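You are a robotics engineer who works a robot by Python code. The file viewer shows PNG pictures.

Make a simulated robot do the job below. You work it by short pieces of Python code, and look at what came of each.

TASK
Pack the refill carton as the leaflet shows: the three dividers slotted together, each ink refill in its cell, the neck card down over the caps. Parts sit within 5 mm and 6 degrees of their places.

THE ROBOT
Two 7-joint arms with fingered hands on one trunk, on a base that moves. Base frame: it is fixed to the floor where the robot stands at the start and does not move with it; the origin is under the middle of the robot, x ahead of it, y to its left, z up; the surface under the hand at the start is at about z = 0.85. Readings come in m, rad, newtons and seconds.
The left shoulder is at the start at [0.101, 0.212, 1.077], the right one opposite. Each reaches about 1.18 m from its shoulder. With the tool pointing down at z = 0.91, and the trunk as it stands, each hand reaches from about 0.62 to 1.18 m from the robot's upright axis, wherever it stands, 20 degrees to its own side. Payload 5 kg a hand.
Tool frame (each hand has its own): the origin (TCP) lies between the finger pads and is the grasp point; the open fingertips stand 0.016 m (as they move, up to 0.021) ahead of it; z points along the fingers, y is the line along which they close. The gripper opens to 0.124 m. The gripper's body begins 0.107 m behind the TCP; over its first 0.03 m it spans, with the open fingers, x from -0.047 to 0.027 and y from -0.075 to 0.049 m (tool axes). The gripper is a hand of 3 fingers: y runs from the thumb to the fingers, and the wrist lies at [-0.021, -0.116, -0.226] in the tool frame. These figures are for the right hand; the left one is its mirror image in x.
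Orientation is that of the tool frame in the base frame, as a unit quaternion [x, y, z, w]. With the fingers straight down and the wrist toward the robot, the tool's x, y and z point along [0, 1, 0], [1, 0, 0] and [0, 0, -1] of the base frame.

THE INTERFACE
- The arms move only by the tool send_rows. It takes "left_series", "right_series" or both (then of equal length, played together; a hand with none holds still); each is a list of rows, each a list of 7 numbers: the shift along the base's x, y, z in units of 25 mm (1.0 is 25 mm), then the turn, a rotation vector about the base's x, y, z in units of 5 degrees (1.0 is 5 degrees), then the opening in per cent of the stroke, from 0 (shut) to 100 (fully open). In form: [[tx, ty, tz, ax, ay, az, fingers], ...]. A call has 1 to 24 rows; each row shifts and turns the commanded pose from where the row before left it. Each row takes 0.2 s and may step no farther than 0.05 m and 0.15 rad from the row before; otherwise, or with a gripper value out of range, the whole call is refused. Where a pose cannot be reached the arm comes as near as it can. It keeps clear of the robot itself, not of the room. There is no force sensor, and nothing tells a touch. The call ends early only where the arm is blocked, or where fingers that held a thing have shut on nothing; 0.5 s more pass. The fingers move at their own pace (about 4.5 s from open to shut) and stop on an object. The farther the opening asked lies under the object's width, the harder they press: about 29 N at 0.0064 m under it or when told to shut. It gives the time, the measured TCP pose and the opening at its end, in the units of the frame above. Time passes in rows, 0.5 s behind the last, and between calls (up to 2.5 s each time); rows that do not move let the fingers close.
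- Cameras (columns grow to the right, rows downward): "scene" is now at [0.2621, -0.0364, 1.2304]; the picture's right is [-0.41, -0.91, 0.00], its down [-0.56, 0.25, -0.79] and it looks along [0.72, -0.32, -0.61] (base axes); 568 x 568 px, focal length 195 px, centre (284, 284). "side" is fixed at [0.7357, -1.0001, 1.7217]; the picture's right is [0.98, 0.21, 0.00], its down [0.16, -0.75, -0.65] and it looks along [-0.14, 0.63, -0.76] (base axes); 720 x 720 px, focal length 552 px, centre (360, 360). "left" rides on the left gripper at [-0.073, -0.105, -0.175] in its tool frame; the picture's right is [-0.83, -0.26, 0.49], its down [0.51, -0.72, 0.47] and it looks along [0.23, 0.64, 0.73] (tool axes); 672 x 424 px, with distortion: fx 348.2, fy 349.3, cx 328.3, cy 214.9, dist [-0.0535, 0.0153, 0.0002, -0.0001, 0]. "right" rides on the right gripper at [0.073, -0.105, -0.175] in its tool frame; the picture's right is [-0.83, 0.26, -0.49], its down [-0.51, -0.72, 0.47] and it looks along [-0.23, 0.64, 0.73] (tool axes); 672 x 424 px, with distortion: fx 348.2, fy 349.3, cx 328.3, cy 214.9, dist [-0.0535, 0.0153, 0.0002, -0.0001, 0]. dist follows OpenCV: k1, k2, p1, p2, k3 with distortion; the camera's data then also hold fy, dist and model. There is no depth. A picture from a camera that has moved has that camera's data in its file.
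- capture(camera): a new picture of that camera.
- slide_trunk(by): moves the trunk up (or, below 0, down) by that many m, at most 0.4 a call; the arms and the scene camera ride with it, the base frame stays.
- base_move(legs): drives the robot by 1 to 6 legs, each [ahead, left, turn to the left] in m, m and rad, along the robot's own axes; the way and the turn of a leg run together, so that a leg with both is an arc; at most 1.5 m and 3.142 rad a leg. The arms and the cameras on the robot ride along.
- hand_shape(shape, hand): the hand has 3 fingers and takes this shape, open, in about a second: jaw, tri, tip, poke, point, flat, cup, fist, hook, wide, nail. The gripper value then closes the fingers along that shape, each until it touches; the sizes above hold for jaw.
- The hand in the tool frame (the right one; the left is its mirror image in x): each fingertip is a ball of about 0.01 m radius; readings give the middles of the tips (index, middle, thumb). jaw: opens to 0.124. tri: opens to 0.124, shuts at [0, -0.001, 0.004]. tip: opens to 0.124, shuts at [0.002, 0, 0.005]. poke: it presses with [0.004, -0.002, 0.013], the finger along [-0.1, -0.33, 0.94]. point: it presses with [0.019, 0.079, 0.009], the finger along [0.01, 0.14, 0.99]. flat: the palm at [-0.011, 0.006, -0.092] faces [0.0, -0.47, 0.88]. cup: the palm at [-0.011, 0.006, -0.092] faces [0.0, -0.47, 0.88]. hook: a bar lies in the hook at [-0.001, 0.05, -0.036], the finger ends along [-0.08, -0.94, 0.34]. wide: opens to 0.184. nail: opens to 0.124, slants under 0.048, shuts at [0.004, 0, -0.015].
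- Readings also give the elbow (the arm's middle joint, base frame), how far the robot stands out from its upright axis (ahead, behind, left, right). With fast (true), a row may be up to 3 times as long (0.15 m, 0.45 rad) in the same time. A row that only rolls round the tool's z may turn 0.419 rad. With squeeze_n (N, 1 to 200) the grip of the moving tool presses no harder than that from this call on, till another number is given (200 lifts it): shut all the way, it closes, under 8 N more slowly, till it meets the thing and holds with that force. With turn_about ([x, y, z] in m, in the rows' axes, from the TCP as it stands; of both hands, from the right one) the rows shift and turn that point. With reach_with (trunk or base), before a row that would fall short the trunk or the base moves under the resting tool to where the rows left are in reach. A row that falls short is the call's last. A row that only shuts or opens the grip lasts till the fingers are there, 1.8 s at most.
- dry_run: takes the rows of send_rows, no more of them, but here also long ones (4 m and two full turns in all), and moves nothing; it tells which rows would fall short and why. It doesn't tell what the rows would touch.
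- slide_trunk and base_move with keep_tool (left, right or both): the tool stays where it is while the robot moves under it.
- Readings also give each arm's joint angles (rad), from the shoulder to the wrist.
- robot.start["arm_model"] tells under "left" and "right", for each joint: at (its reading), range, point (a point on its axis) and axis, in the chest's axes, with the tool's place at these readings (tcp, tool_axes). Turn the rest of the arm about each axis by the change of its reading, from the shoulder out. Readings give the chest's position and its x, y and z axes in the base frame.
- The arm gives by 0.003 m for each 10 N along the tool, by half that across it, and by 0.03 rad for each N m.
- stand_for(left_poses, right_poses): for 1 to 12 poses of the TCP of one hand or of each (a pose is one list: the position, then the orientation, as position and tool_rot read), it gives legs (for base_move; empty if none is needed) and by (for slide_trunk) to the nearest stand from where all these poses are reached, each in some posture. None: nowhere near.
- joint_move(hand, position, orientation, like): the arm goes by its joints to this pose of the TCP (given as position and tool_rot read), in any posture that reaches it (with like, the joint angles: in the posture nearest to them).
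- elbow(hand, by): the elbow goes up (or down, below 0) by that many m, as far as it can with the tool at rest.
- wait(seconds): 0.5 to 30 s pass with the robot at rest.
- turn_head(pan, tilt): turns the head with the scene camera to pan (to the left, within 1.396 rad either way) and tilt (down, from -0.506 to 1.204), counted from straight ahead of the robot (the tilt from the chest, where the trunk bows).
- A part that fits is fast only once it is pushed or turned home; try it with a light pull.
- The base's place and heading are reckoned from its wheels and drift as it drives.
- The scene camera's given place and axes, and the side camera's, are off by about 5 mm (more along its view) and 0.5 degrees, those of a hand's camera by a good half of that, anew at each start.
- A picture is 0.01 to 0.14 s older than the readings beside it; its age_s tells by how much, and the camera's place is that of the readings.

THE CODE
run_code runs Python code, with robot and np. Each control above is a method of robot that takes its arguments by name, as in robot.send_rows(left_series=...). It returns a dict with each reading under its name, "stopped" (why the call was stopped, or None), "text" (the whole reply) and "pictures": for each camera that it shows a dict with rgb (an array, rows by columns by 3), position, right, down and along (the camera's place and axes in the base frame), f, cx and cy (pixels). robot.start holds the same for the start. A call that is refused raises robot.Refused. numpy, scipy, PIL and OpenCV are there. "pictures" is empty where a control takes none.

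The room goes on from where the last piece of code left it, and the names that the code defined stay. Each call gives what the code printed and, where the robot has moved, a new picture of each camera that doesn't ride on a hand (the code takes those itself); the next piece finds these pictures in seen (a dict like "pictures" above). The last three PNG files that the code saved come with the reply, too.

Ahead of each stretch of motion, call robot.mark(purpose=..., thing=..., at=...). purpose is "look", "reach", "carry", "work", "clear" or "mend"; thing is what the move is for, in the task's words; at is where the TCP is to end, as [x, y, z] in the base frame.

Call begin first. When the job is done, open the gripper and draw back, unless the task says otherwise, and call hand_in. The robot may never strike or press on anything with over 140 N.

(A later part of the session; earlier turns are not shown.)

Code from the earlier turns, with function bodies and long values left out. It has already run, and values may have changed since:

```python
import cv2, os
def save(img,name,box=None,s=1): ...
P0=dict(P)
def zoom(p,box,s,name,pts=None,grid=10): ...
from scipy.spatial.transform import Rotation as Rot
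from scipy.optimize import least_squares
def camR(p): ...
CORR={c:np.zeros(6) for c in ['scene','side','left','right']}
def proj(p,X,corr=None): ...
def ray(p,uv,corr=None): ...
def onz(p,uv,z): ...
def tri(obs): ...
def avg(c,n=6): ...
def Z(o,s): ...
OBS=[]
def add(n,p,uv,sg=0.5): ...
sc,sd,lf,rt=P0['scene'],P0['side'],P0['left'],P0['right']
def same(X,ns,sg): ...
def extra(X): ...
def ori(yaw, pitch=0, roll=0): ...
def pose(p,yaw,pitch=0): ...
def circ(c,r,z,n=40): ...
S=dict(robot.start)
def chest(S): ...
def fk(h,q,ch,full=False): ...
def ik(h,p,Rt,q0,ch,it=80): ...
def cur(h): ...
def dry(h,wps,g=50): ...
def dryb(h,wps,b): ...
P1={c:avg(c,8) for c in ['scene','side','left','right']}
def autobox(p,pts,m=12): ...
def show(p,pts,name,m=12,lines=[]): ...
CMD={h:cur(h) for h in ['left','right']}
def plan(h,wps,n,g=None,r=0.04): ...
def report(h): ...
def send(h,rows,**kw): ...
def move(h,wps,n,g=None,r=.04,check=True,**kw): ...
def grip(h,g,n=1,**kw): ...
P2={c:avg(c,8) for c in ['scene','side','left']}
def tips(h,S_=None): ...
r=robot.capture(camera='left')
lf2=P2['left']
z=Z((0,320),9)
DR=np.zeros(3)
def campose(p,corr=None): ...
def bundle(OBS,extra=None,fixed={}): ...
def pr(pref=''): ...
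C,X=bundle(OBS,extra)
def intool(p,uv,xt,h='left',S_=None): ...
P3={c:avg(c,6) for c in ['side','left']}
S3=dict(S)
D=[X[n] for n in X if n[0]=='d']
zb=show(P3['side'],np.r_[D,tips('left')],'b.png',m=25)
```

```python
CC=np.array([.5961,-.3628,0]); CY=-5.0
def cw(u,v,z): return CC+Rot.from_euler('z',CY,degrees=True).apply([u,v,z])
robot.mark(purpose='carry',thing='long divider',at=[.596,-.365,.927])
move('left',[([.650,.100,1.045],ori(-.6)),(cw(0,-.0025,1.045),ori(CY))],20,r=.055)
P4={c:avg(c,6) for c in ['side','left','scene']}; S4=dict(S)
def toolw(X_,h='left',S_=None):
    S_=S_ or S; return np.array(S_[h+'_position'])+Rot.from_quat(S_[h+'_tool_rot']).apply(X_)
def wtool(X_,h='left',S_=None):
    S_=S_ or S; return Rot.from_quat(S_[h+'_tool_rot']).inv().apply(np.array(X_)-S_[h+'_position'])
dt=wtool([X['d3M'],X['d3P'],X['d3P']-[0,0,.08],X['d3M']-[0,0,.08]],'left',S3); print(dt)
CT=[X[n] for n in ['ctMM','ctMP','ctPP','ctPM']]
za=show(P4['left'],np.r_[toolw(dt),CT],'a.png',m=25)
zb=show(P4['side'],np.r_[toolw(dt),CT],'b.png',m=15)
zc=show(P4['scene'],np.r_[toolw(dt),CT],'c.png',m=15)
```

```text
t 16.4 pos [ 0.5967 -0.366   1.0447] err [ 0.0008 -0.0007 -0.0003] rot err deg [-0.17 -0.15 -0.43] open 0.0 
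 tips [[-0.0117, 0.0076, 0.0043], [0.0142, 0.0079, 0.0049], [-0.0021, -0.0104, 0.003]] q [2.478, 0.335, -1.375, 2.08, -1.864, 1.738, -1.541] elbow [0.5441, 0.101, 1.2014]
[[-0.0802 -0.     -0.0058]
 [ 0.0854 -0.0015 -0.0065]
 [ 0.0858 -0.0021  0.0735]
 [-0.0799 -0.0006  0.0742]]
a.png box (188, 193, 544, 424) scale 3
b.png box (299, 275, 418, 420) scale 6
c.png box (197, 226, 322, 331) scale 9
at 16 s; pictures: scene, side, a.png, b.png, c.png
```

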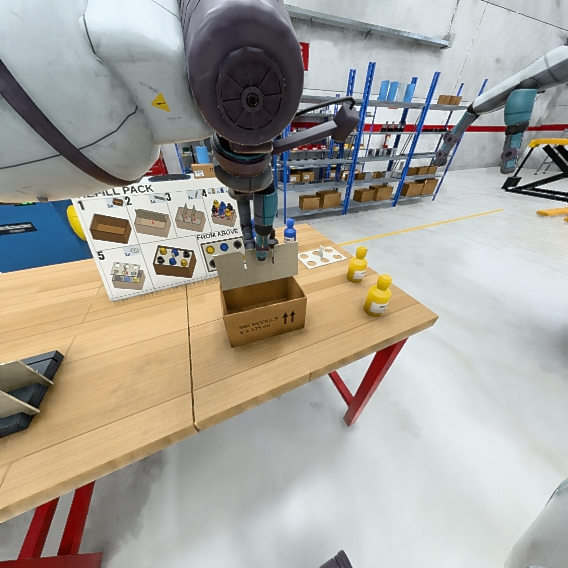

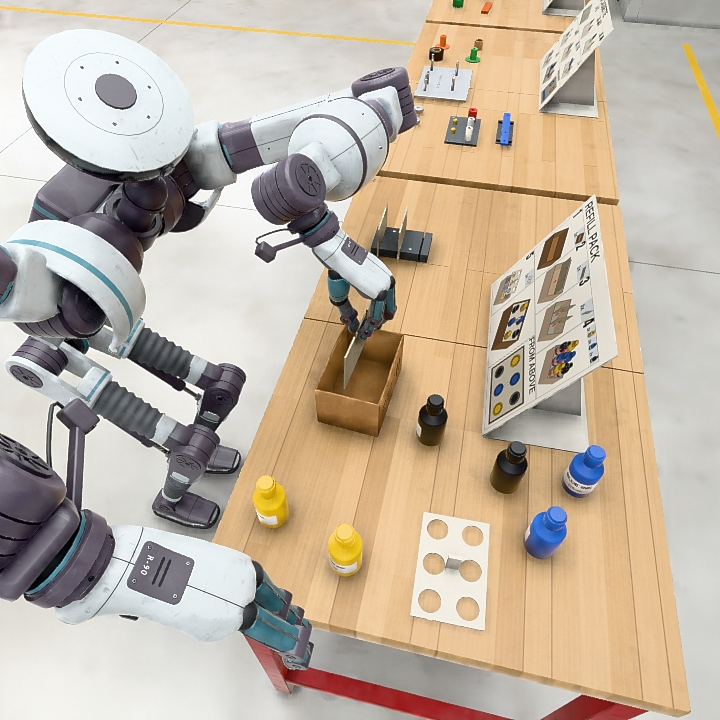

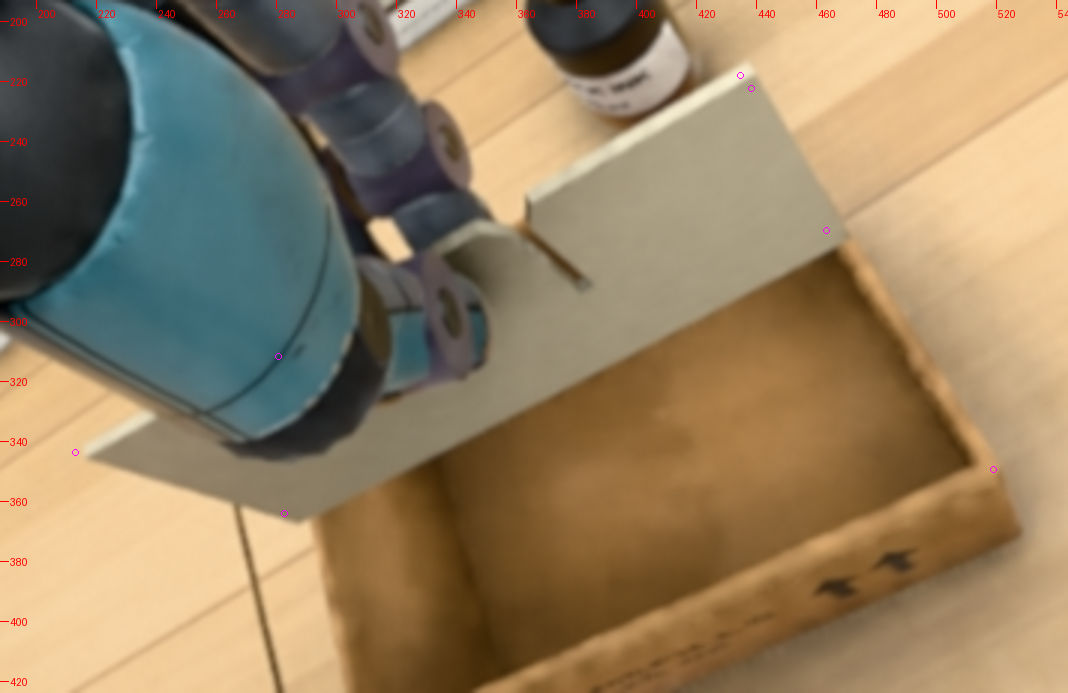

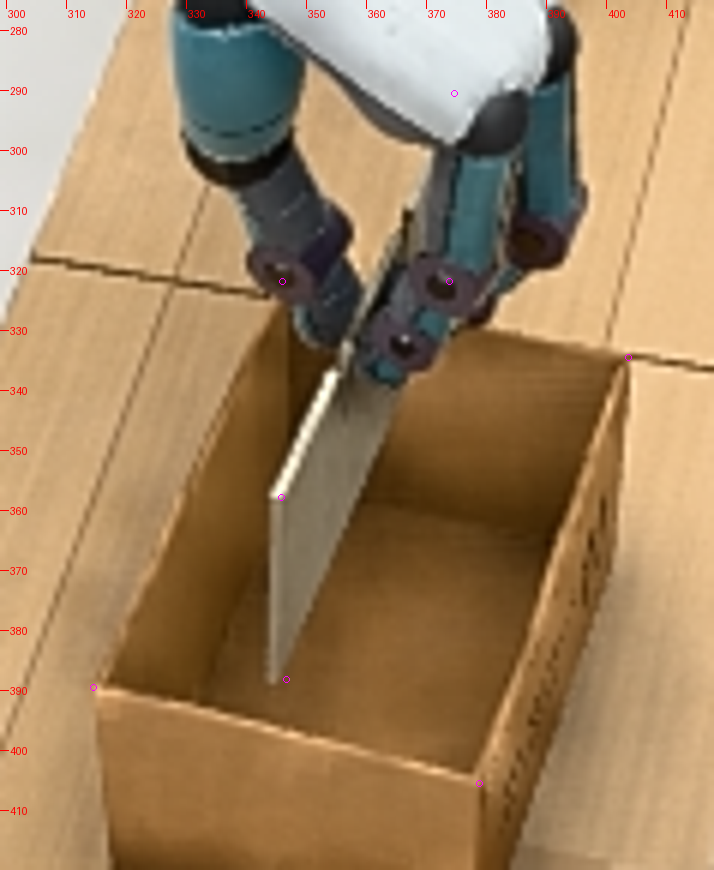

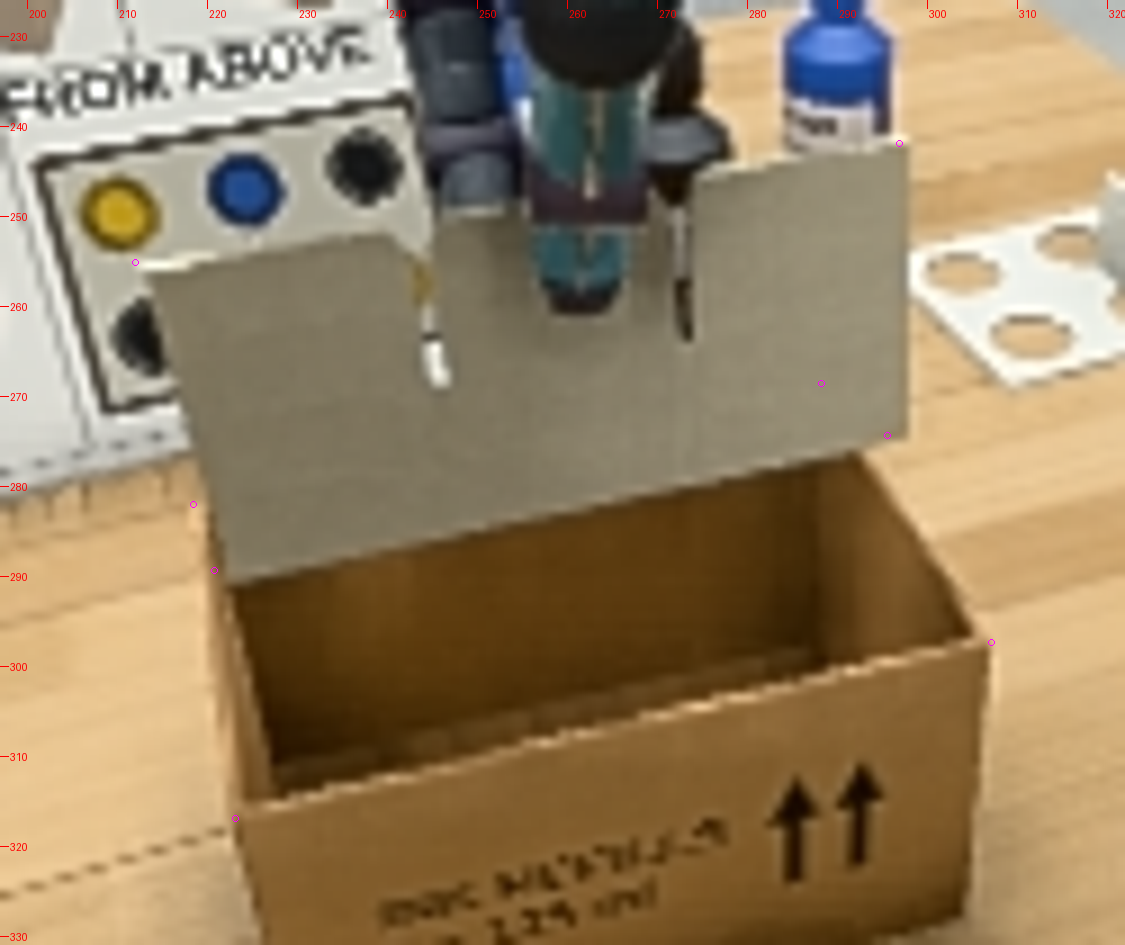

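```python
from scipy.ndimage import map_coordinates, gaussian_filter
def T6(v,pts): return Rot.from_euler('ZYX',v[3:6],degrees=True).apply(pts)+v[:3]
def plate(v,c):  # v: x,y,ztop,yaw,tilt(about y),roll(about x),L,H ; c: (sx,sy,sz) sz 0 top,1 bottom
    c=np.array(c,float); return T6(v,c*np.array([.0015,v[6]/2,-v[7]]))
def fitpts(model,v0,obs,prior):
    v0=np.array(v0,float)
    f=lambda v:np.r_[np.concatenate([(proj(p,model(v,c))-uv)/.5 for p,c,uv in obs]),(v-v0)/prior]
    s=least_squares(f,v0,x_scale=prior); print(np.round(s.fun[:2*len(obs)]*.5,1)); return s.x
def edgepts(p,A,B,w=2.5,step=3,mask=None):
    if '_g' not in p: p['_g']=gaussian_filter(p['rgb'].astype(float),(.5,.5,0))
    a,b=proj(p,A),proj(p,B); n=max(3,int(np.linalg.norm(b-a)/step)); out=[]
    H,W=p['rgb'].shape[:2]
    for t in np.linspace(0,1,n):
        Xw=A+(B-A)*t; u=proj(p,Xw); d=proj(p,Xw+(B-A)*.01)-u; d/=np.linalg.norm(d); nn=np.array([-d[1],d[0]])
        if not(4<u[0]<W-4 and 4<u[1]<H-4): continue
        s=np.arange(-w-.5,w+.51,.1); pr_=0
        for k in (-1,0,1):
            q=u+k*d+s[:,None]*nn-.5
            pr_=pr_+np.stack([map_coordinates(p['_g'][...,c],[q[:,1],q[:,0]],order=1) for c in range(3)],1)/3
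        g=np.linalg.norm(pr_[10:]-pr_[:-10],axis=1); ss=s[5:-5]; i=g.argmax()
        if g[i]<6 or i in(0,len(g)-1): continue
        m=(abs(ss-ss[i])<1.01); ww=np.maximum(g[m]-.7*g[i],0)
        out.append((t,u+nn*(ww@ss[m])/ww.sum(),nn))
    return out
def fitedges(model,v0,edges,prior,ws=(2.5,1.5),verbose=True):
    v0=np.array(v0,float); v=v0.copy(); prior=np.array(prior,float)
    for w in ws:
        E=[]
        for p,a,b in edges:
            o=edgepts(p,model(v,a),model(v,b),w*(1.4 if 'dist' in p else 1))
            if o: E.append((p,a,b,np.array([x[0] for x in o]),np.array([x[1] for x in o]),np.array([x[2] for x in o])))
        def res(v): 
            out=[]
            for p,a,b,t,u,nn in E:
                A,B=model(v,a),model(v,b); out.append(((proj(p,A+(B-A)*t[:,None])-u)*nn).sum(1))
            return out
        f=lambda v:np.r_[np.concatenate([r/.3*min(1,(8/len(r))**.5) for r in res(v)]),(v-v0)/prior]
        v=least_squares(f,v,x_scale=prior,loss='soft_l1').x
    if verbose: print([(e[0]['name'][:2],len(r),round(float(np.median(r)),2),round(float(r.std()),2)) for e,r in zip(E,res(v))])
    return v
obs=[(P4['left'],c,za(*q)) for c,q in [((-1,-1,0),(755,72)),((-1,1,0),(86,458)),((-1,1,1),(301,522)),((-1,-1,1),(849,240))]]
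obs+=[(P4['side'],c,zb(*q)) for c,q in [((0,-1,0),(276,497)),((0,-1,1),(274,684))]]
obs+=[(P4['scene'],c,zc(*q)) for c,q in [((-1,1,0),(146,273)),((-1,-1,0),(908,143)),((-1,-1,1),(906,438)),((-1,1,1),(226,586))]]
PRI=np.array([.01,.01,.01,5,5,5,.003,.003])
v=fitpts(plate,[.596,-.363,1.05,-5,0,0,.166,.08],obs,PRI); print(v)
l,s_,c_=P4['left'],P4['side'],P4['scene']
ed=[(l,(-1,-.95,1),(-1,.95,1)),(l,(-1,1,.05),(-1,1,.95)),(l,(-1,-1,.05),(-1,-1,.95)),(l,(-1,-.95,0),(-1,-.5,0)),(l,(-1,.95,0),(-1,.8,0)),
 (c_,(-1,-.95,1),(-1,.95,1)),(c_,(-1,1,.5),(-1,1,.95)),(c_,(-1,-1,.05),(-1,-1,.95)),(c_,(-1,.95,0),(-1,.5,0)),
 (s_,(-1,-1,.05),(-1,-1,.95)),(s_,(1,-.95,1),(1,.3,1)),(s_,(-1,-.95,0),(-1,-.5,0))]
v4=fitedges(plate,v,ed,PRI); print(v4)
def carton(v,c): # v: x,y,z0,yaw,W,L,H,t ; c: sx,sy,sz(1 top),inner
    p=np.array([c[0]*(v[4]/2-c[3]*v[7]),c[1]*(v[5]/2-c[3]*v[7]),c[2]*v[6]]); return Rot.from_euler('z',v[3],degrees=True).apply(p)+v[:3]
def cedges_scene(p): return [(p,(1,-.9,1,0),(1,.9,1,0)),(p,(-.9,-1,1,0),(.9,-1,1,0)),(p,(-1,-.9,1,1),(-1,.9,1,1)),(p,(-.9,1,1,1),(.9,1,1,1)),(p,(-1,-1,.1,0),(-1,-1,.9,0)),(p,(-1,-.9,0,0),(-1,.9,0,0))]
sd1=P1['side']
ce=cedges_scene(P0['scene'])+cedges_scene(P2['scene'])+[(P0['scene'],(1,1,.1,0),(1,1,.9,0)),(P0['scene'],(-.9,1,0,0),(.9,1,0,0)),(P2['scene'],(-1,1,.1,0),(-1,1,.9,0))]
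ce+=[(sd1,(-1,-.9,1,1),(-1,.9,1,1)),(sd1,(1,-.9,1,1),(1,.9,1,1)),(sd1,(-.9,-1,1,1),(.9,-1,1,1)),(sd1,(-.9,1,1,0),(.9,1,1,0)),(sd1,(-.9,-1,0,0),(.9,-1,0,0)),(sd1,(1,-.9,0,0),(1,.9,0,0)),(sd1,(-1,-1,.1,0),(-1,-1,.9,0)),(sd1,(1,1,.1,0),(1,1,.9,0))]
ce+=[(l,(-1,-.9,1,1),(-1,.5,1,1)),(l,(-.9,-1,1,1),(0,-1,1,1)),(l,(-.9,-1,1,0),(0,-1,1,0)),(l,(-.7,1,1,0),(0,1,1,0)),(l,(-1,-.9,0,0),(-1,.3,0,0))]
vc=fitedges(carton,[.5961,-.3628,.85,-5,.117,.174,.099,.003],ce,[.01,.01,.003,3,.005,.005,.005,.001],ws=(1.5,1.2)); print(vc)
```

```text
[-0.3  0.7 -0.1 -0.3 -0.1  0.4  0.  -0.6  0.1  0.3 -0.2  0.3 -0.1 -0.3  0.5 -0.4  0.1  0.3  0.6  0. ]
[ 0.5956 -0.3651  1.051  -5.2246  1.7992 -0.9382  0.1663  0.0812]
[('le', 65, 0.13, 0.12), ('le', 22, 0.01, 0.26), ('le', 18, -0.01, 0.26), ('le', 22, 0.05, 0.08), ('le', 5, -0.01, 0.03), ('sc', 23, -0.26, 0.11), ('sc', 4, -0.05, 0.5), ('sc', 10, -0.27, 0.11), ('sc', 7, 0.18, 0.17), ('si', 9, 0.25, 0.12), ('si', 15, -0.05, 0.1), ('si', 5, 0.09, 0.08)]
[ 0.5957 -0.3648  1.0506 -5.3549  1.9896 -1.1649  0.1674  0.081 ]
[('sc', 16, 0.15, 0.35), ('sc', 10, 0.35, 0.13), ('sc', 18, -0.44, 0.12), ('sc', 9, -0.32, 0.23), ('sc', 8, 0.2, 0.06), ('sc', 17, -0.19, 0.1), ('sc', 19, 0.54, 0.43), ('sc', 9, 0.58, 0.24), ('sc', 24, -0.3, 0.09), ('sc', 6, -0.22, 0.43), ('sc', 8, 0.01, 0.2), ('sc', 22, -0.04, 0.09), ('sc', 7, -0.23, 0.18), ('sc', 9, -0.18, 0.08), ('sc', 8, 0.34, 0.16), ('si', 16, -0.02, 0.26), ('si', 21, 0.14, 0.22), ('si', 19, -0.02, 0.1), ('si', 18, -0.48, 0.45), ('si', 18, -0.19, 0.07), ('si', 21, -0.25, 0.09), ('si', 8, -0.02, 0.15), ('si', 8, -0.06, 0.2), ('le', 53, 0.15, 0.22), ('le', 23, -0.65, 0.68), ('le', 14, 0.39, 0.57), ('le', 6, 0.72, 0.92)]
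[ 0.596  -0.3628  0.8491 -5.135   0.1183  0.1747  0.1     0.0028]
at 16 s; pictures: none, as the robot has not moved
```

```python
CC=np.array([.596,-.3628,0]); CY=-5.1
def corr_cmd(h,v,tgt):
    Ra=Rot.from_euler('ZYX',v[3:6],degrees=True); Rb=Rot.from_euler('ZYX',tgt[3:6],degrees=True); dR=Rb*Ra.inv()
    p,R=CMD[h]; return (np.array(tgt[:3])+dR.apply(p-v[:3]),dR*R)
tgt=np.r_[cw(0,0,1.034),CY,0,0]
move('left',[corr_cmd('left',v4,tgt)],4)
def grab(cs=('side','left','scene'),n=5):
    global l,s_,c_,rr
    Pn={c:avg(c,n) for c in cs}; l=Pn.get('left');s_=Pn.get('side');c_=Pn.get('scene');rr=Pn.get('right'); return Pn
P5=grab(); S5=dict(S)
def swap(ed,Pn): return [(Pn[p['name']],a,b) for p,a,b in ed]
v5=fitedges(plate,np.r_[tgt,v4[6:]],swap(ed,P5),[.01,.01,.01,5,5,5,.0005,.0005]); print(v5, 'bottom',plate(v5,(0,0,1)))
def outline(v,sx=-1): return [plate(v,c) for c in [(sx,-1,0),(sx,1,0),(sx,1,1),(sx,-1,1),(sx,-1,0)]]
def rim(v,i): return [carton(v,c) for c in [(-1,-1,1,i),(-1,0,1,i),(-1,1,1,i),(1,1,1,i),(1,-1,1,i),(-1,-1,1,i)]]
for p,n in ((l,'a.png'),(s_,'b.png'),(c_,'c.png')): show(p,outline(v5)+rim(vc,1),n,m=10)
```

```text
t 17.6 pos [ 0.5981 -0.3651  1.029 ] err [ 0.0017 -0.0019  0.0006] rot err deg [-0.18 -0.14 -0.27] open 0.0 
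 tips [[-0.0117, 0.0076, 0.0043], [0.0142, 0.0079, 0.0049], [-0.0021, -0.0104, 0.003]] q [2.471, 0.332, -1.407, 2.108, -1.915, 1.744, -1.517] elbow [0.5463, 0.0983, 1.2035]
[('le', 65, 0.15, 0.1), ('le', 22, 0.05, 0.09), ('le', 18, -0.02, 0.11), ('le', 22, -0.01, 0.08), ('le', 5, -0.12, 0.02), ('sc', 23, -0.33, 0.13), ('sc', 4, -0.3, 0.57), ('sc', 9, 0.15, 0.22), ('sc', 5, 1.15, 0.64), ('si', 8, 0.0, 0.21), ('si', 15, -0.19, 0.1), ('si', 5, 0.02, 0.06)]
[ 0.5965 -0.3627  1.0343 -4.9384  0.0264  0.0702  0.1673  0.0811] bottom [ 0.5965 -0.3626  0.9532]
a.png box (206, 207, 529, 424) scale 3
b.png box (306, 286, 412, 414) scale 7
c.png box (203, 239, 315, 326) scale 10
at 18 s; pictures: scene, side, a.png, b.png, c.png
```

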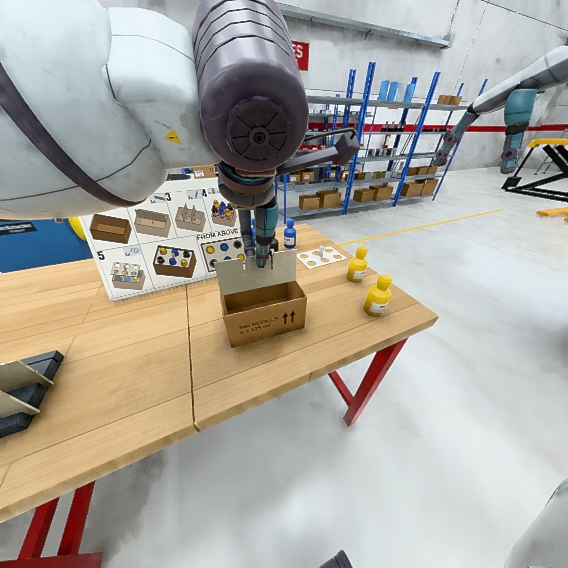

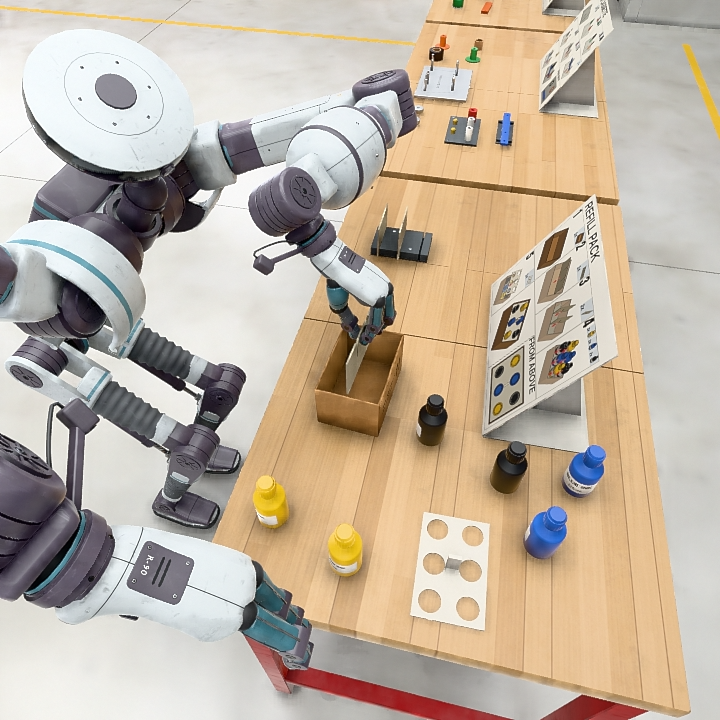

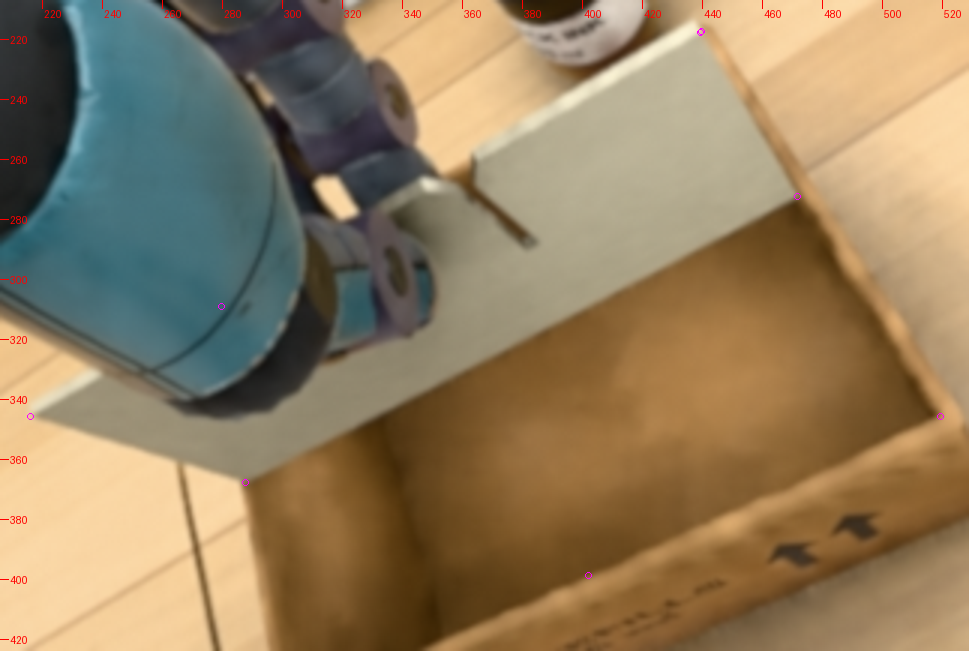

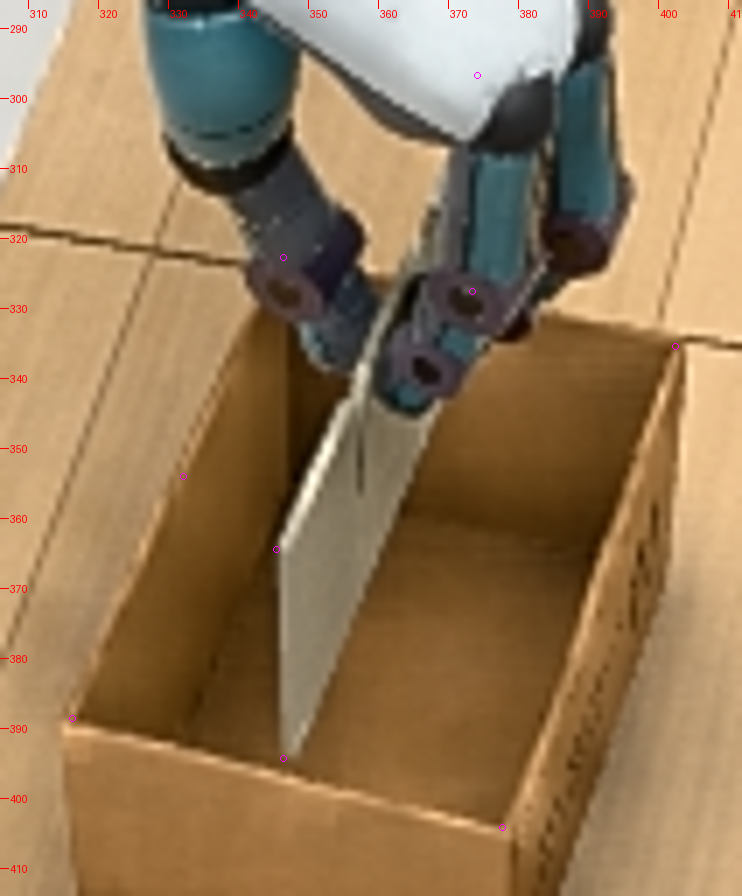

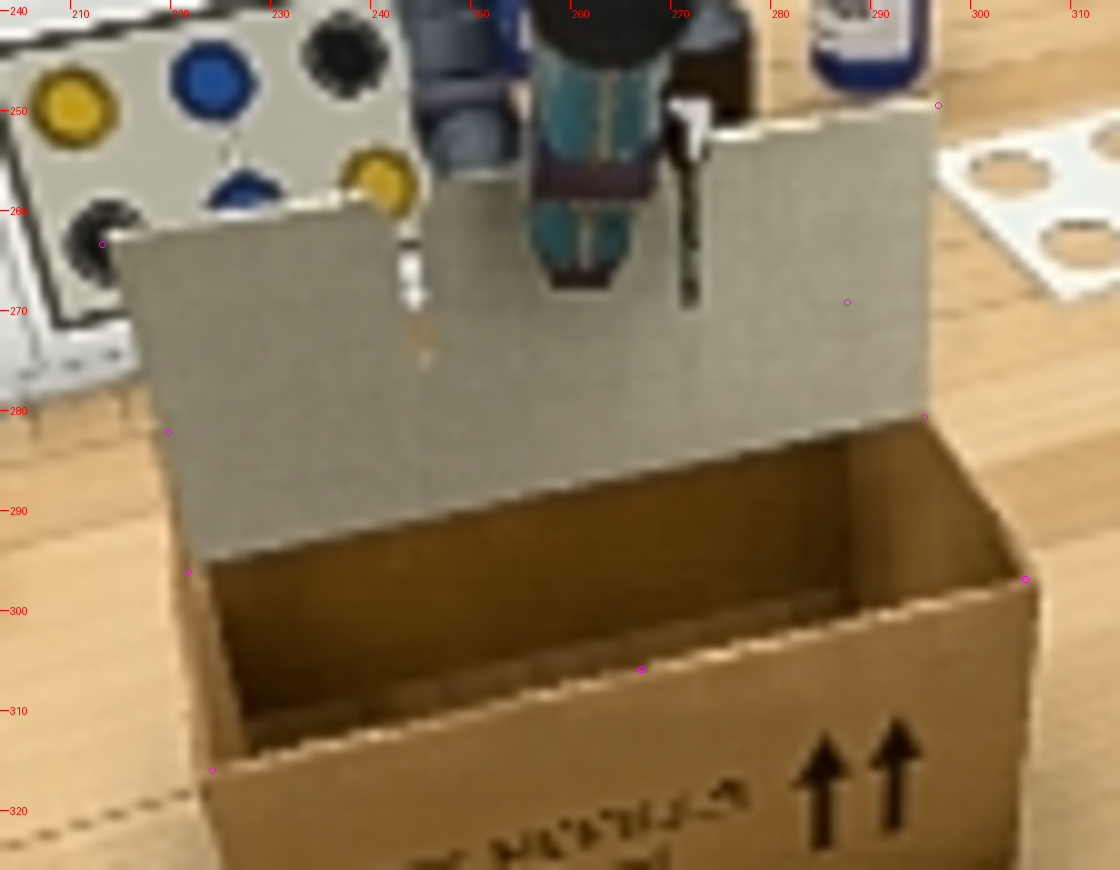

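```python
for sy,n in ((-1,'a.png'),(1,'b.png')):
    q=plate(v5,(-1,sy,1)); show(l,[q,q*[1,1,0]+[0,0,.9491]],n,m=28,lines=[[carton(vc,(-.5,sy,1,i)),carton(vc,(-.25,sy,1,i))] for i in (0,1)])
```

```text
a.png box (443, 244, 501, 302) scale 17
b.png box (259, 339, 318, 396) scale 17
at 18 s; pictures: a.png, b.png
```

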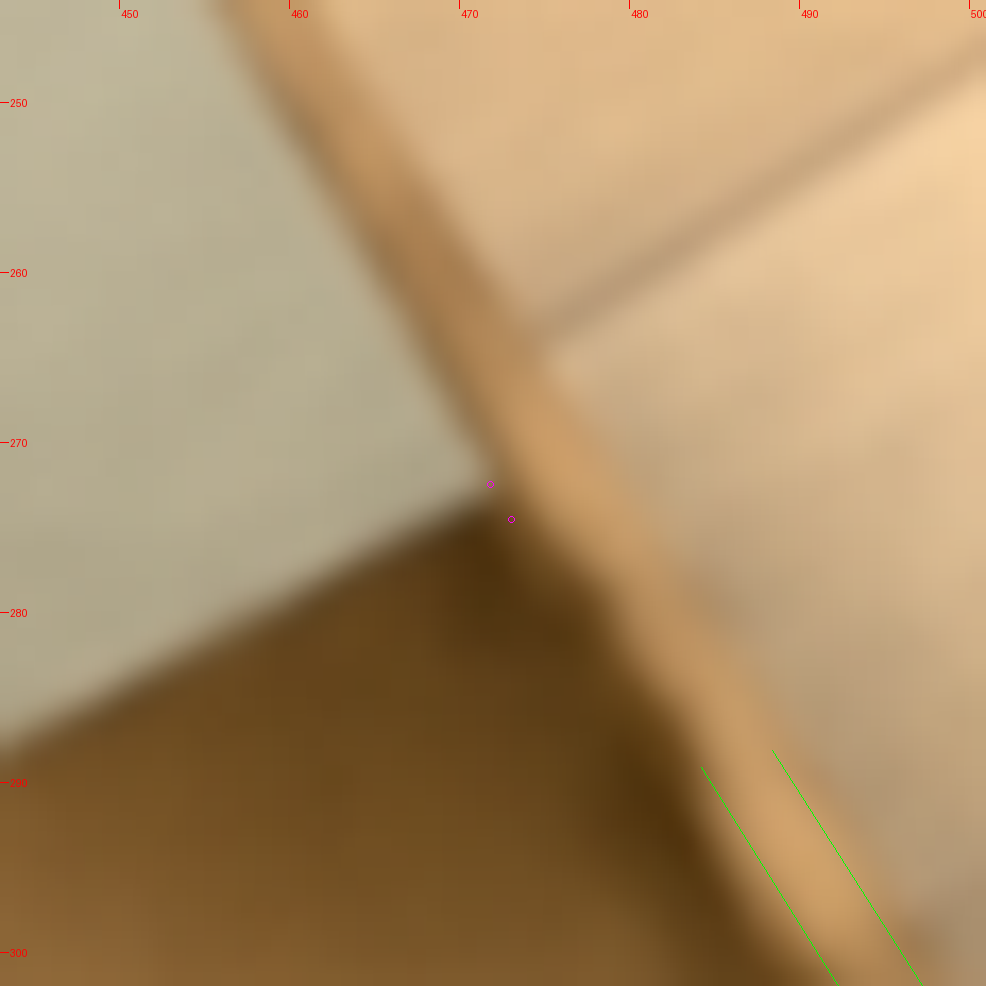

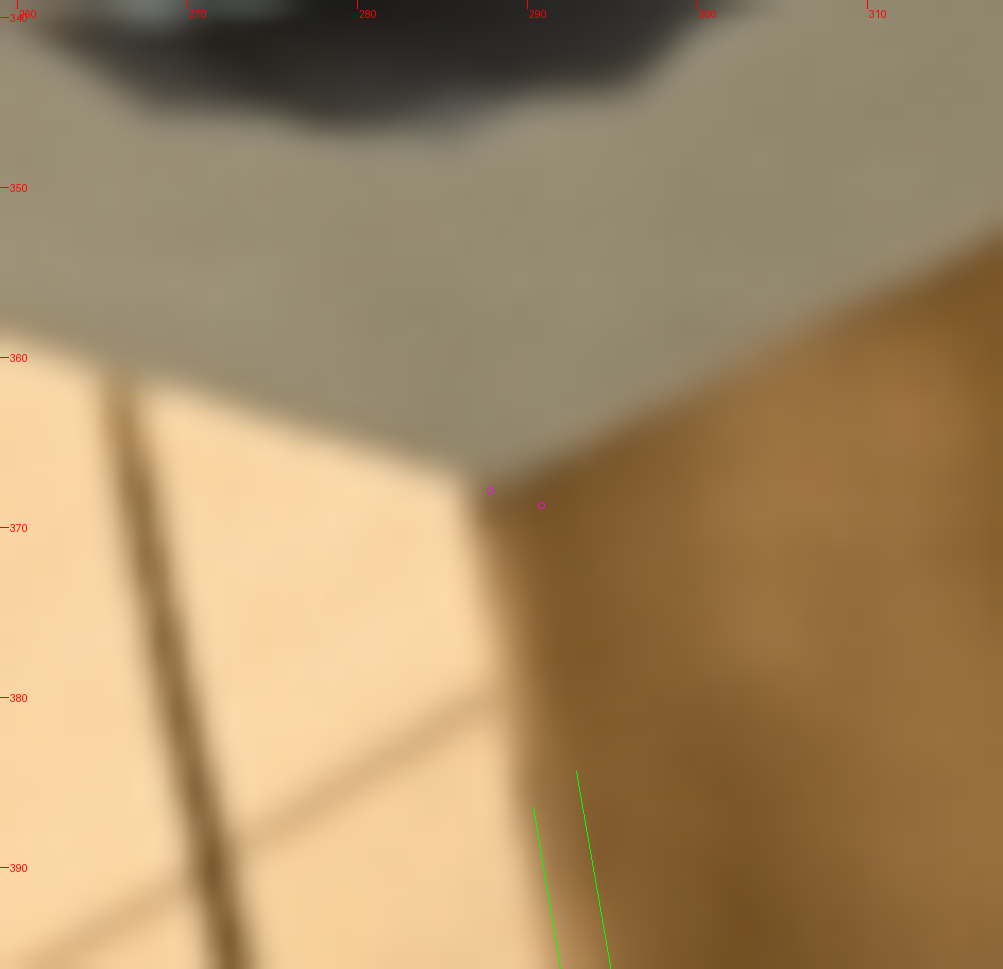

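```python
def shift(h,d): return (CMD[h][0]+np.array(d),CMD[h][1])
move('left',[shift('left',[-.0002,.0001,-.013])],4)
P6=grab()
v6=fitedges(plate,v5-[0,0,.013,0,0,0,0,0],swap(ed,P6),[.01,.01,.01,5,5,5,.0005,.0005]); print(v6)
if abs(v6[2]-(v5[2]-.013))<.0012 and abs(v6[4:6]).max()<.7:
    move('left',[shift('left',[0,0,.9375-v6[2]])],10)
    P6=grab()
    v6=fitedges(plate,np.r_[v6[:2],.9375,v6[3:]],swap(ed[:5]+ed[8:9]+ed[11:],P6)+[(s_,(1,-.2,1),(1,.3,1)),(c_,(-1,-.95,0),(-1,-.5,0))],[.01,.01,.01,5,5,5,.0002,.0002]); print(v6)
for p,n in ((l,'a.png'),(s_,'b.png'),(c_,'c.png')): show(p,outline(v6)+rim(vc,1),n,m=10)
```

```text
t 18.7 pos [ 0.5967 -0.3635  1.0155] err [ 0.0005 -0.0004  0.0001] rot err deg [-0.18 -0.14 -0.27] open 0.0 
 tips [[-0.0117, 0.0076, 0.0043], [0.0142, 0.0079, 0.0049], [-0.0021, -0.0104, 0.003]] q [2.457, 0.335, -1.421, 2.122, -1.934, 1.738, -1.504] elbow [0.5484, 0.0983, 1.1982]
[('le', 65, -0.11, 0.13), ('le', 21, 0.08, 0.35), ('le', 18, -0.05, 0.13), ('le', 22, -0.0, 0.08), ('le', 5, -0.02, 0.03), ('sc', 23, 0.15, 0.13), ('sc', 3, 0.02, 0.58), ('sc', 9, 0.15, 0.36), ('sc', 6, -0.16, 0.16), ('si', 7, -0.09, 0.16), ('si', 15, 0.03, 0.19), ('si', 5, 0.13, 0.06)]
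[ 0.5966 -0.3614  1.0216 -5.1347  0.1325 -0.4018  0.1669  0.0806]
t 21.0 pos [ 0.596  -0.3639  0.932 ] err [-0.0002 -0.0008  0.0008] rot err deg [-0.18 -0.14 -0.27] open 0.0 
 tips [[-0.0117, 0.0076, 0.0043], [0.0142, 0.0079, 0.0049], [-0.0021, -0.0104, 0.003]] q [2.36, 0.333, -1.525, 2.171, -2.073, 1.696, -1.438] elbow [0.5596, 0.1023, 1.1484]
[('le', 27, 0.02, 0.35), ('le', 8, -0.07, 0.18), ('le', 10, -0.09, 0.71), ('le', 22, 0.02, 0.04), ('le', 5, 0.08, 0.05), ('sc', 5, -0.11, 0.69), ('si', 5, 0.0, 0.11), ('si', 4, -0.2, 0.32), ('sc', 5, 0.57, 0.87)]
[ 0.5956 -0.363   0.9369 -4.7455  0.1766 -0.2628  0.167   0.0806]
a.png box (190, 132, 503, 424) scale 3
b.png box (306, 312, 412, 435) scale 8
c.png box (209, 259, 315, 336) scale 10
at 21 s; pictures: scene, side, a.png, b.png, c.png
```

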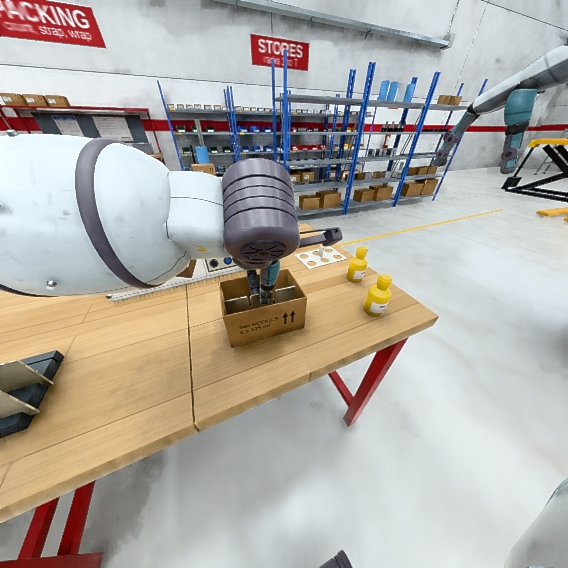

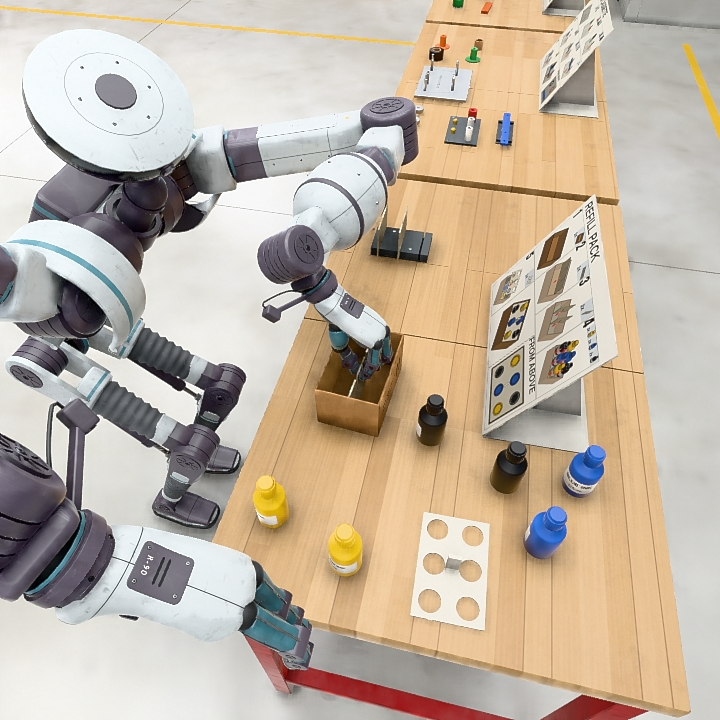

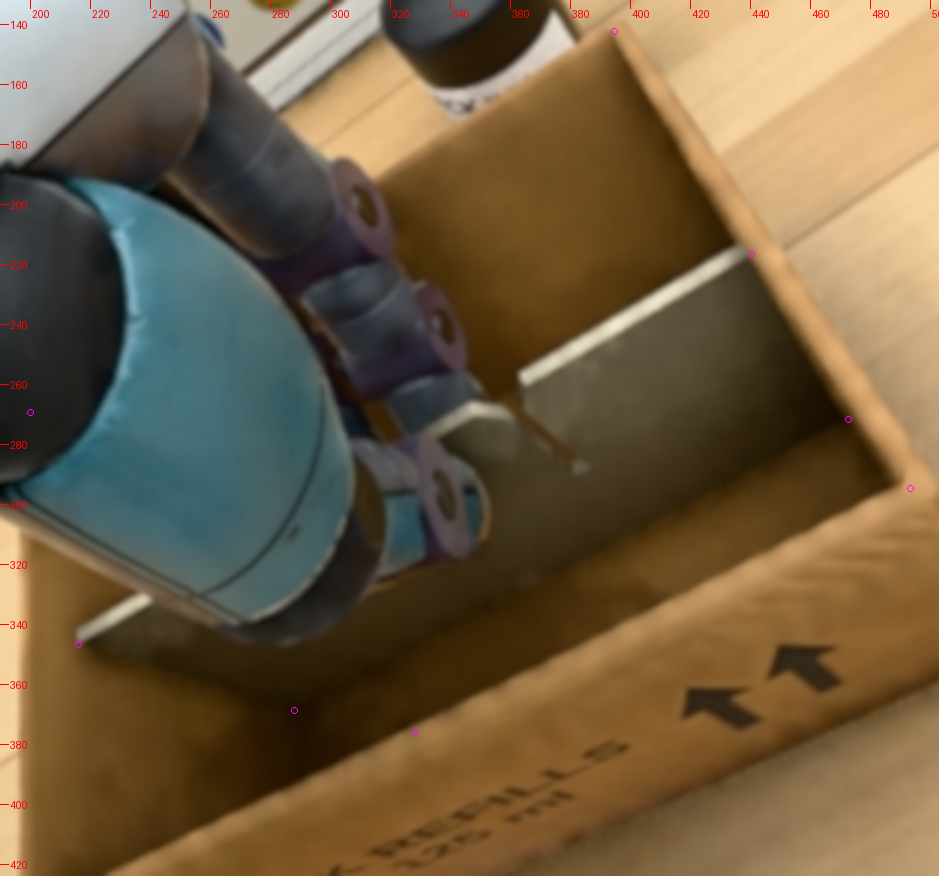

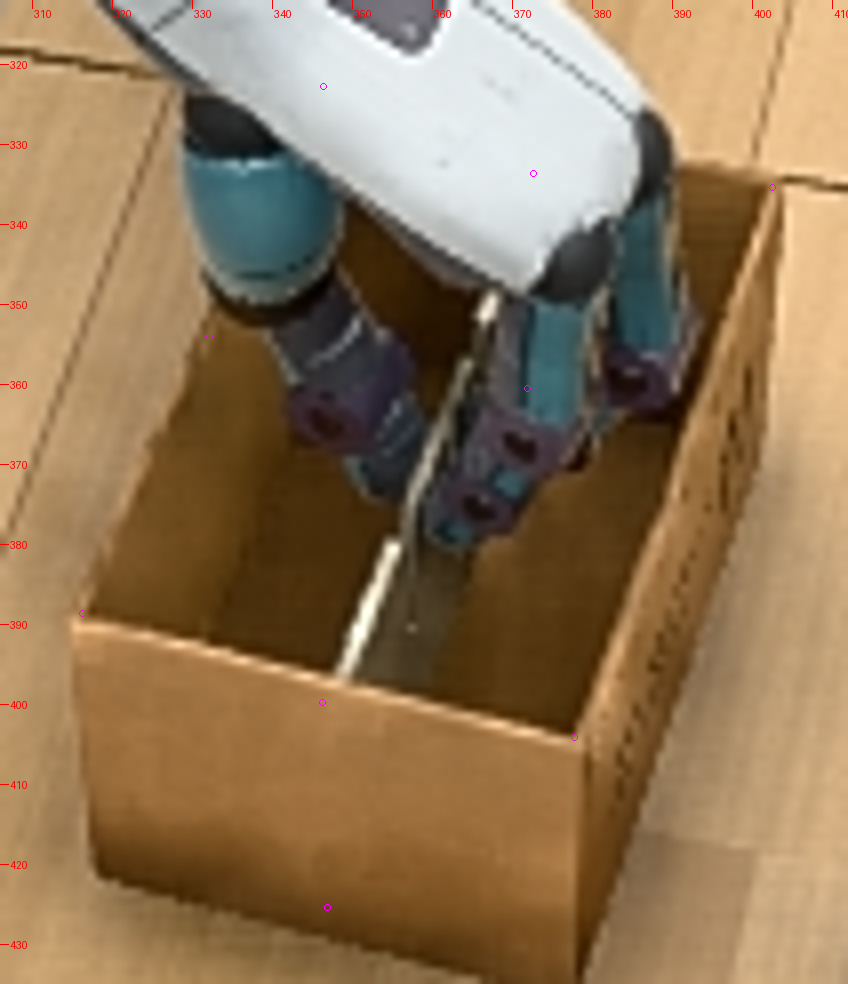

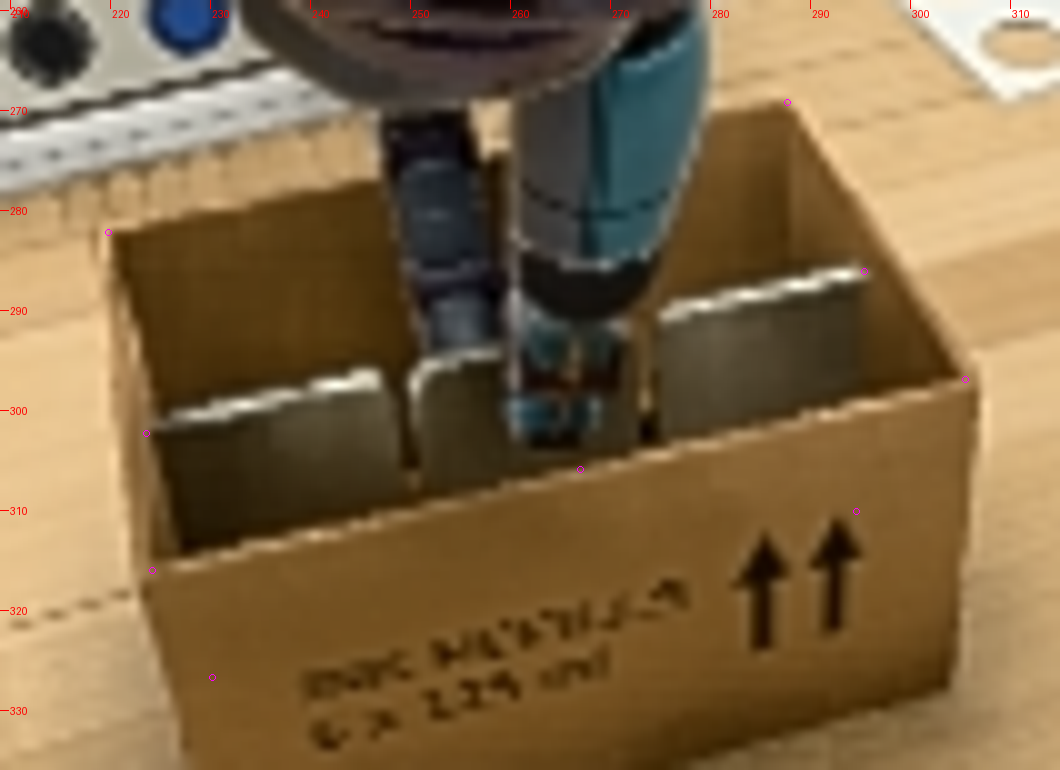

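```python
move('left',[shift('left',[0,.0002,-.0048])],3)
P7=grab()
def flow(pa,pb,box):
    a=cv2.cvtColor(pa['rgb'],cv2.COLOR_RGB2GRAY).astype(np.float32); b=cv2.cvtColor(pb['rgb'],cv2.COLOR_RGB2GRAY).astype(np.float32)
    W=np.array([[1,0,box[0]],[0,1,box[1]]],np.float32)
    try: cc,W=cv2.findTransformECC(a[box[1]:box[3],box[0]:box[2]],b,W,cv2.MOTION_TRANSLATION,(3,100,1e-5),None,1)
    except Exception as e: return None
    return np.round(W[:,2]-box[:2],2),round(cc,3)
print('slot',flow(P6['left'],l,(355,245,385,280)),'far corner',flow(P6['left'],l,(208,333,228,353)),'arrows',flow(P6['left'],l,(410,340,480,380)))
q=carton(vc,(-1,-.65,.6,0)); print('pred arrows',proj(l,q)-proj(P6['left'],q),proj(P6['left'],q+[0,0,.0048])-proj(P6['left'],q))
print('side hand',flow(P6['side'],s_,(335,290,370,320)),proj(s_,toolw([0,-.03,-.15]))-proj(s_,toolw([0,-.03,-.15])+[0,0,.0048]))
ed7=swap(ed[:5]+ed[8:9]+ed[11:],P7)+[(s_,(1,-.2,1),(1,.3,1)),(c_,(-1,-.95,0),(-1,-.5,0))]
v7=fitedges(plate,v6-[0,0,.0045,0,0,0,0,0],ed7,[.01,.01,.01,5,5,5,.0002,.0002]); print(v7)
```

```text
t 22.1 pos [ 0.5956 -0.3639  0.9284] err [-0.0006 -0.001   0.002 ] rot err deg [-0.18 -0.14 -0.27] open 0.0 
 tips [[-0.0117, 0.0076, 0.0043], [0.0142, 0.0079, 0.0049], [-0.0021, -0.0104, 0.003]] q [2.356, 0.337, -1.529, 2.176, -2.08, 1.695, -1.436] elbow [0.5581, 0.0986, 1.1464]
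slot (array([0.17, 0.09]), 0.976) far corner (array([ 0.58, -0.35]), 0.995) arrows (array([-0.54, -3.01]), 0.978)
pred arrows [-2.2802 -3.1247] [-2.2639 -1.9858]
side hand (array([-0.18,  0.66]), 0.968) [0.0846 2.079 ]
[('le', 30, -0.04, 0.26), ('le', 18, 0.09, 0.27), ('le', 22, 0.1, 0.06), ('le', 5, 0.04, 0.02), ('sc', 5, 1.44, 0.63), ('si', 5, -0.18, 0.25), ('si', 5, 0.15, 0.18), ('sc', 5, -1.03, 0.81)]
[ 0.5951 -0.3645  0.9332 -5.3937 -0.4543 -1.2103  0.167   0.0805]
at 22 s; pictures: scene, side
```

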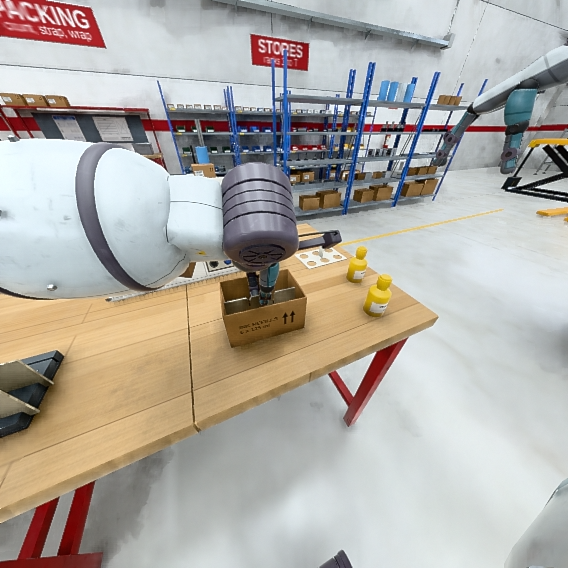

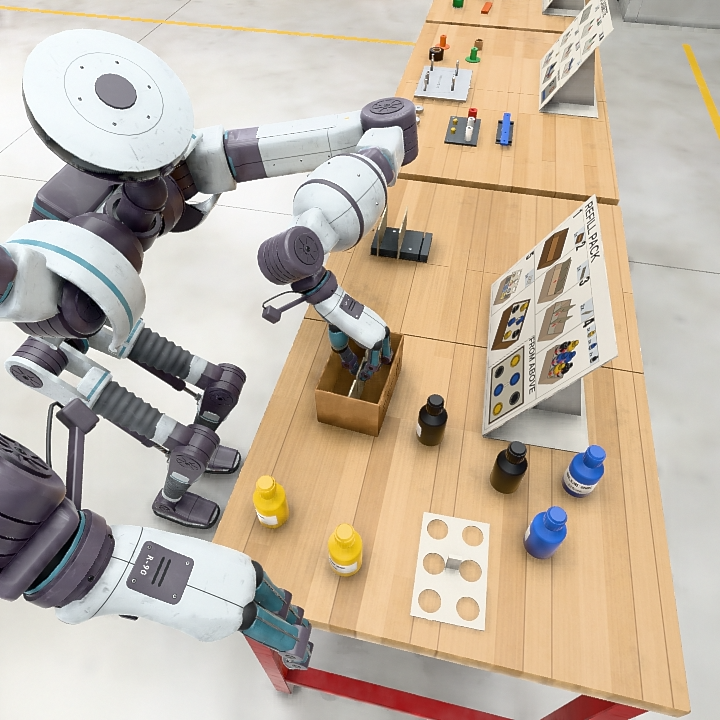

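```python
for box in [(20,20,140,100),(200,10,300,80)]:
    print('bg',flow(P6['left'],l,box),flow(P5['left'],l,box))
print('scene top l',flow(P6['scene'],c_,(228,293,246,304)),'r',flow(P6['scene'],c_,(277,283,292,293)),'pred per mm down',proj(c_,plate(v6,(0,-.7,0))-[0,0,.001])-proj(c_,plate(v6,(0,-.7,0))))
print('side top',flow(P6['side'],s_,(346,377,356,394)),proj(s_,plate(v6,(0,-.7,0))-[0,0,.001])-proj(s_,plate(v6,(0,-.7,0))))
print('carton',flow(P1['side'],s_,(310,405,385,440)),flow(P2['scene'],c_,(230,318,310,345)))
im=np.concatenate([P6['left']['rgb'][200:424,200:520],l['rgb'][200:424,200:520]],0)
save((255*(im/255.)**.55).astype(np.uint8),'a.png',s=3)
save(l['rgb'],'b.png',s=2)
```

```text
bg (array([-1.63, -2.75]), 0.997) None
bg (array([-1.05, -2.61]), 0.993) (array([14.96, 17.4 ]), 0.512)
scene top l None r None pred per mm down [-0.001   0.3295]
side top (array([-0.15,  0.19]), 0.992) [0.0075 0.3397]
carton (array([-0.11, -0.03]), 0.988) (array([-0.27, -0.17]), 0.909)
at 22 s; pictures: a.png, b.png
```

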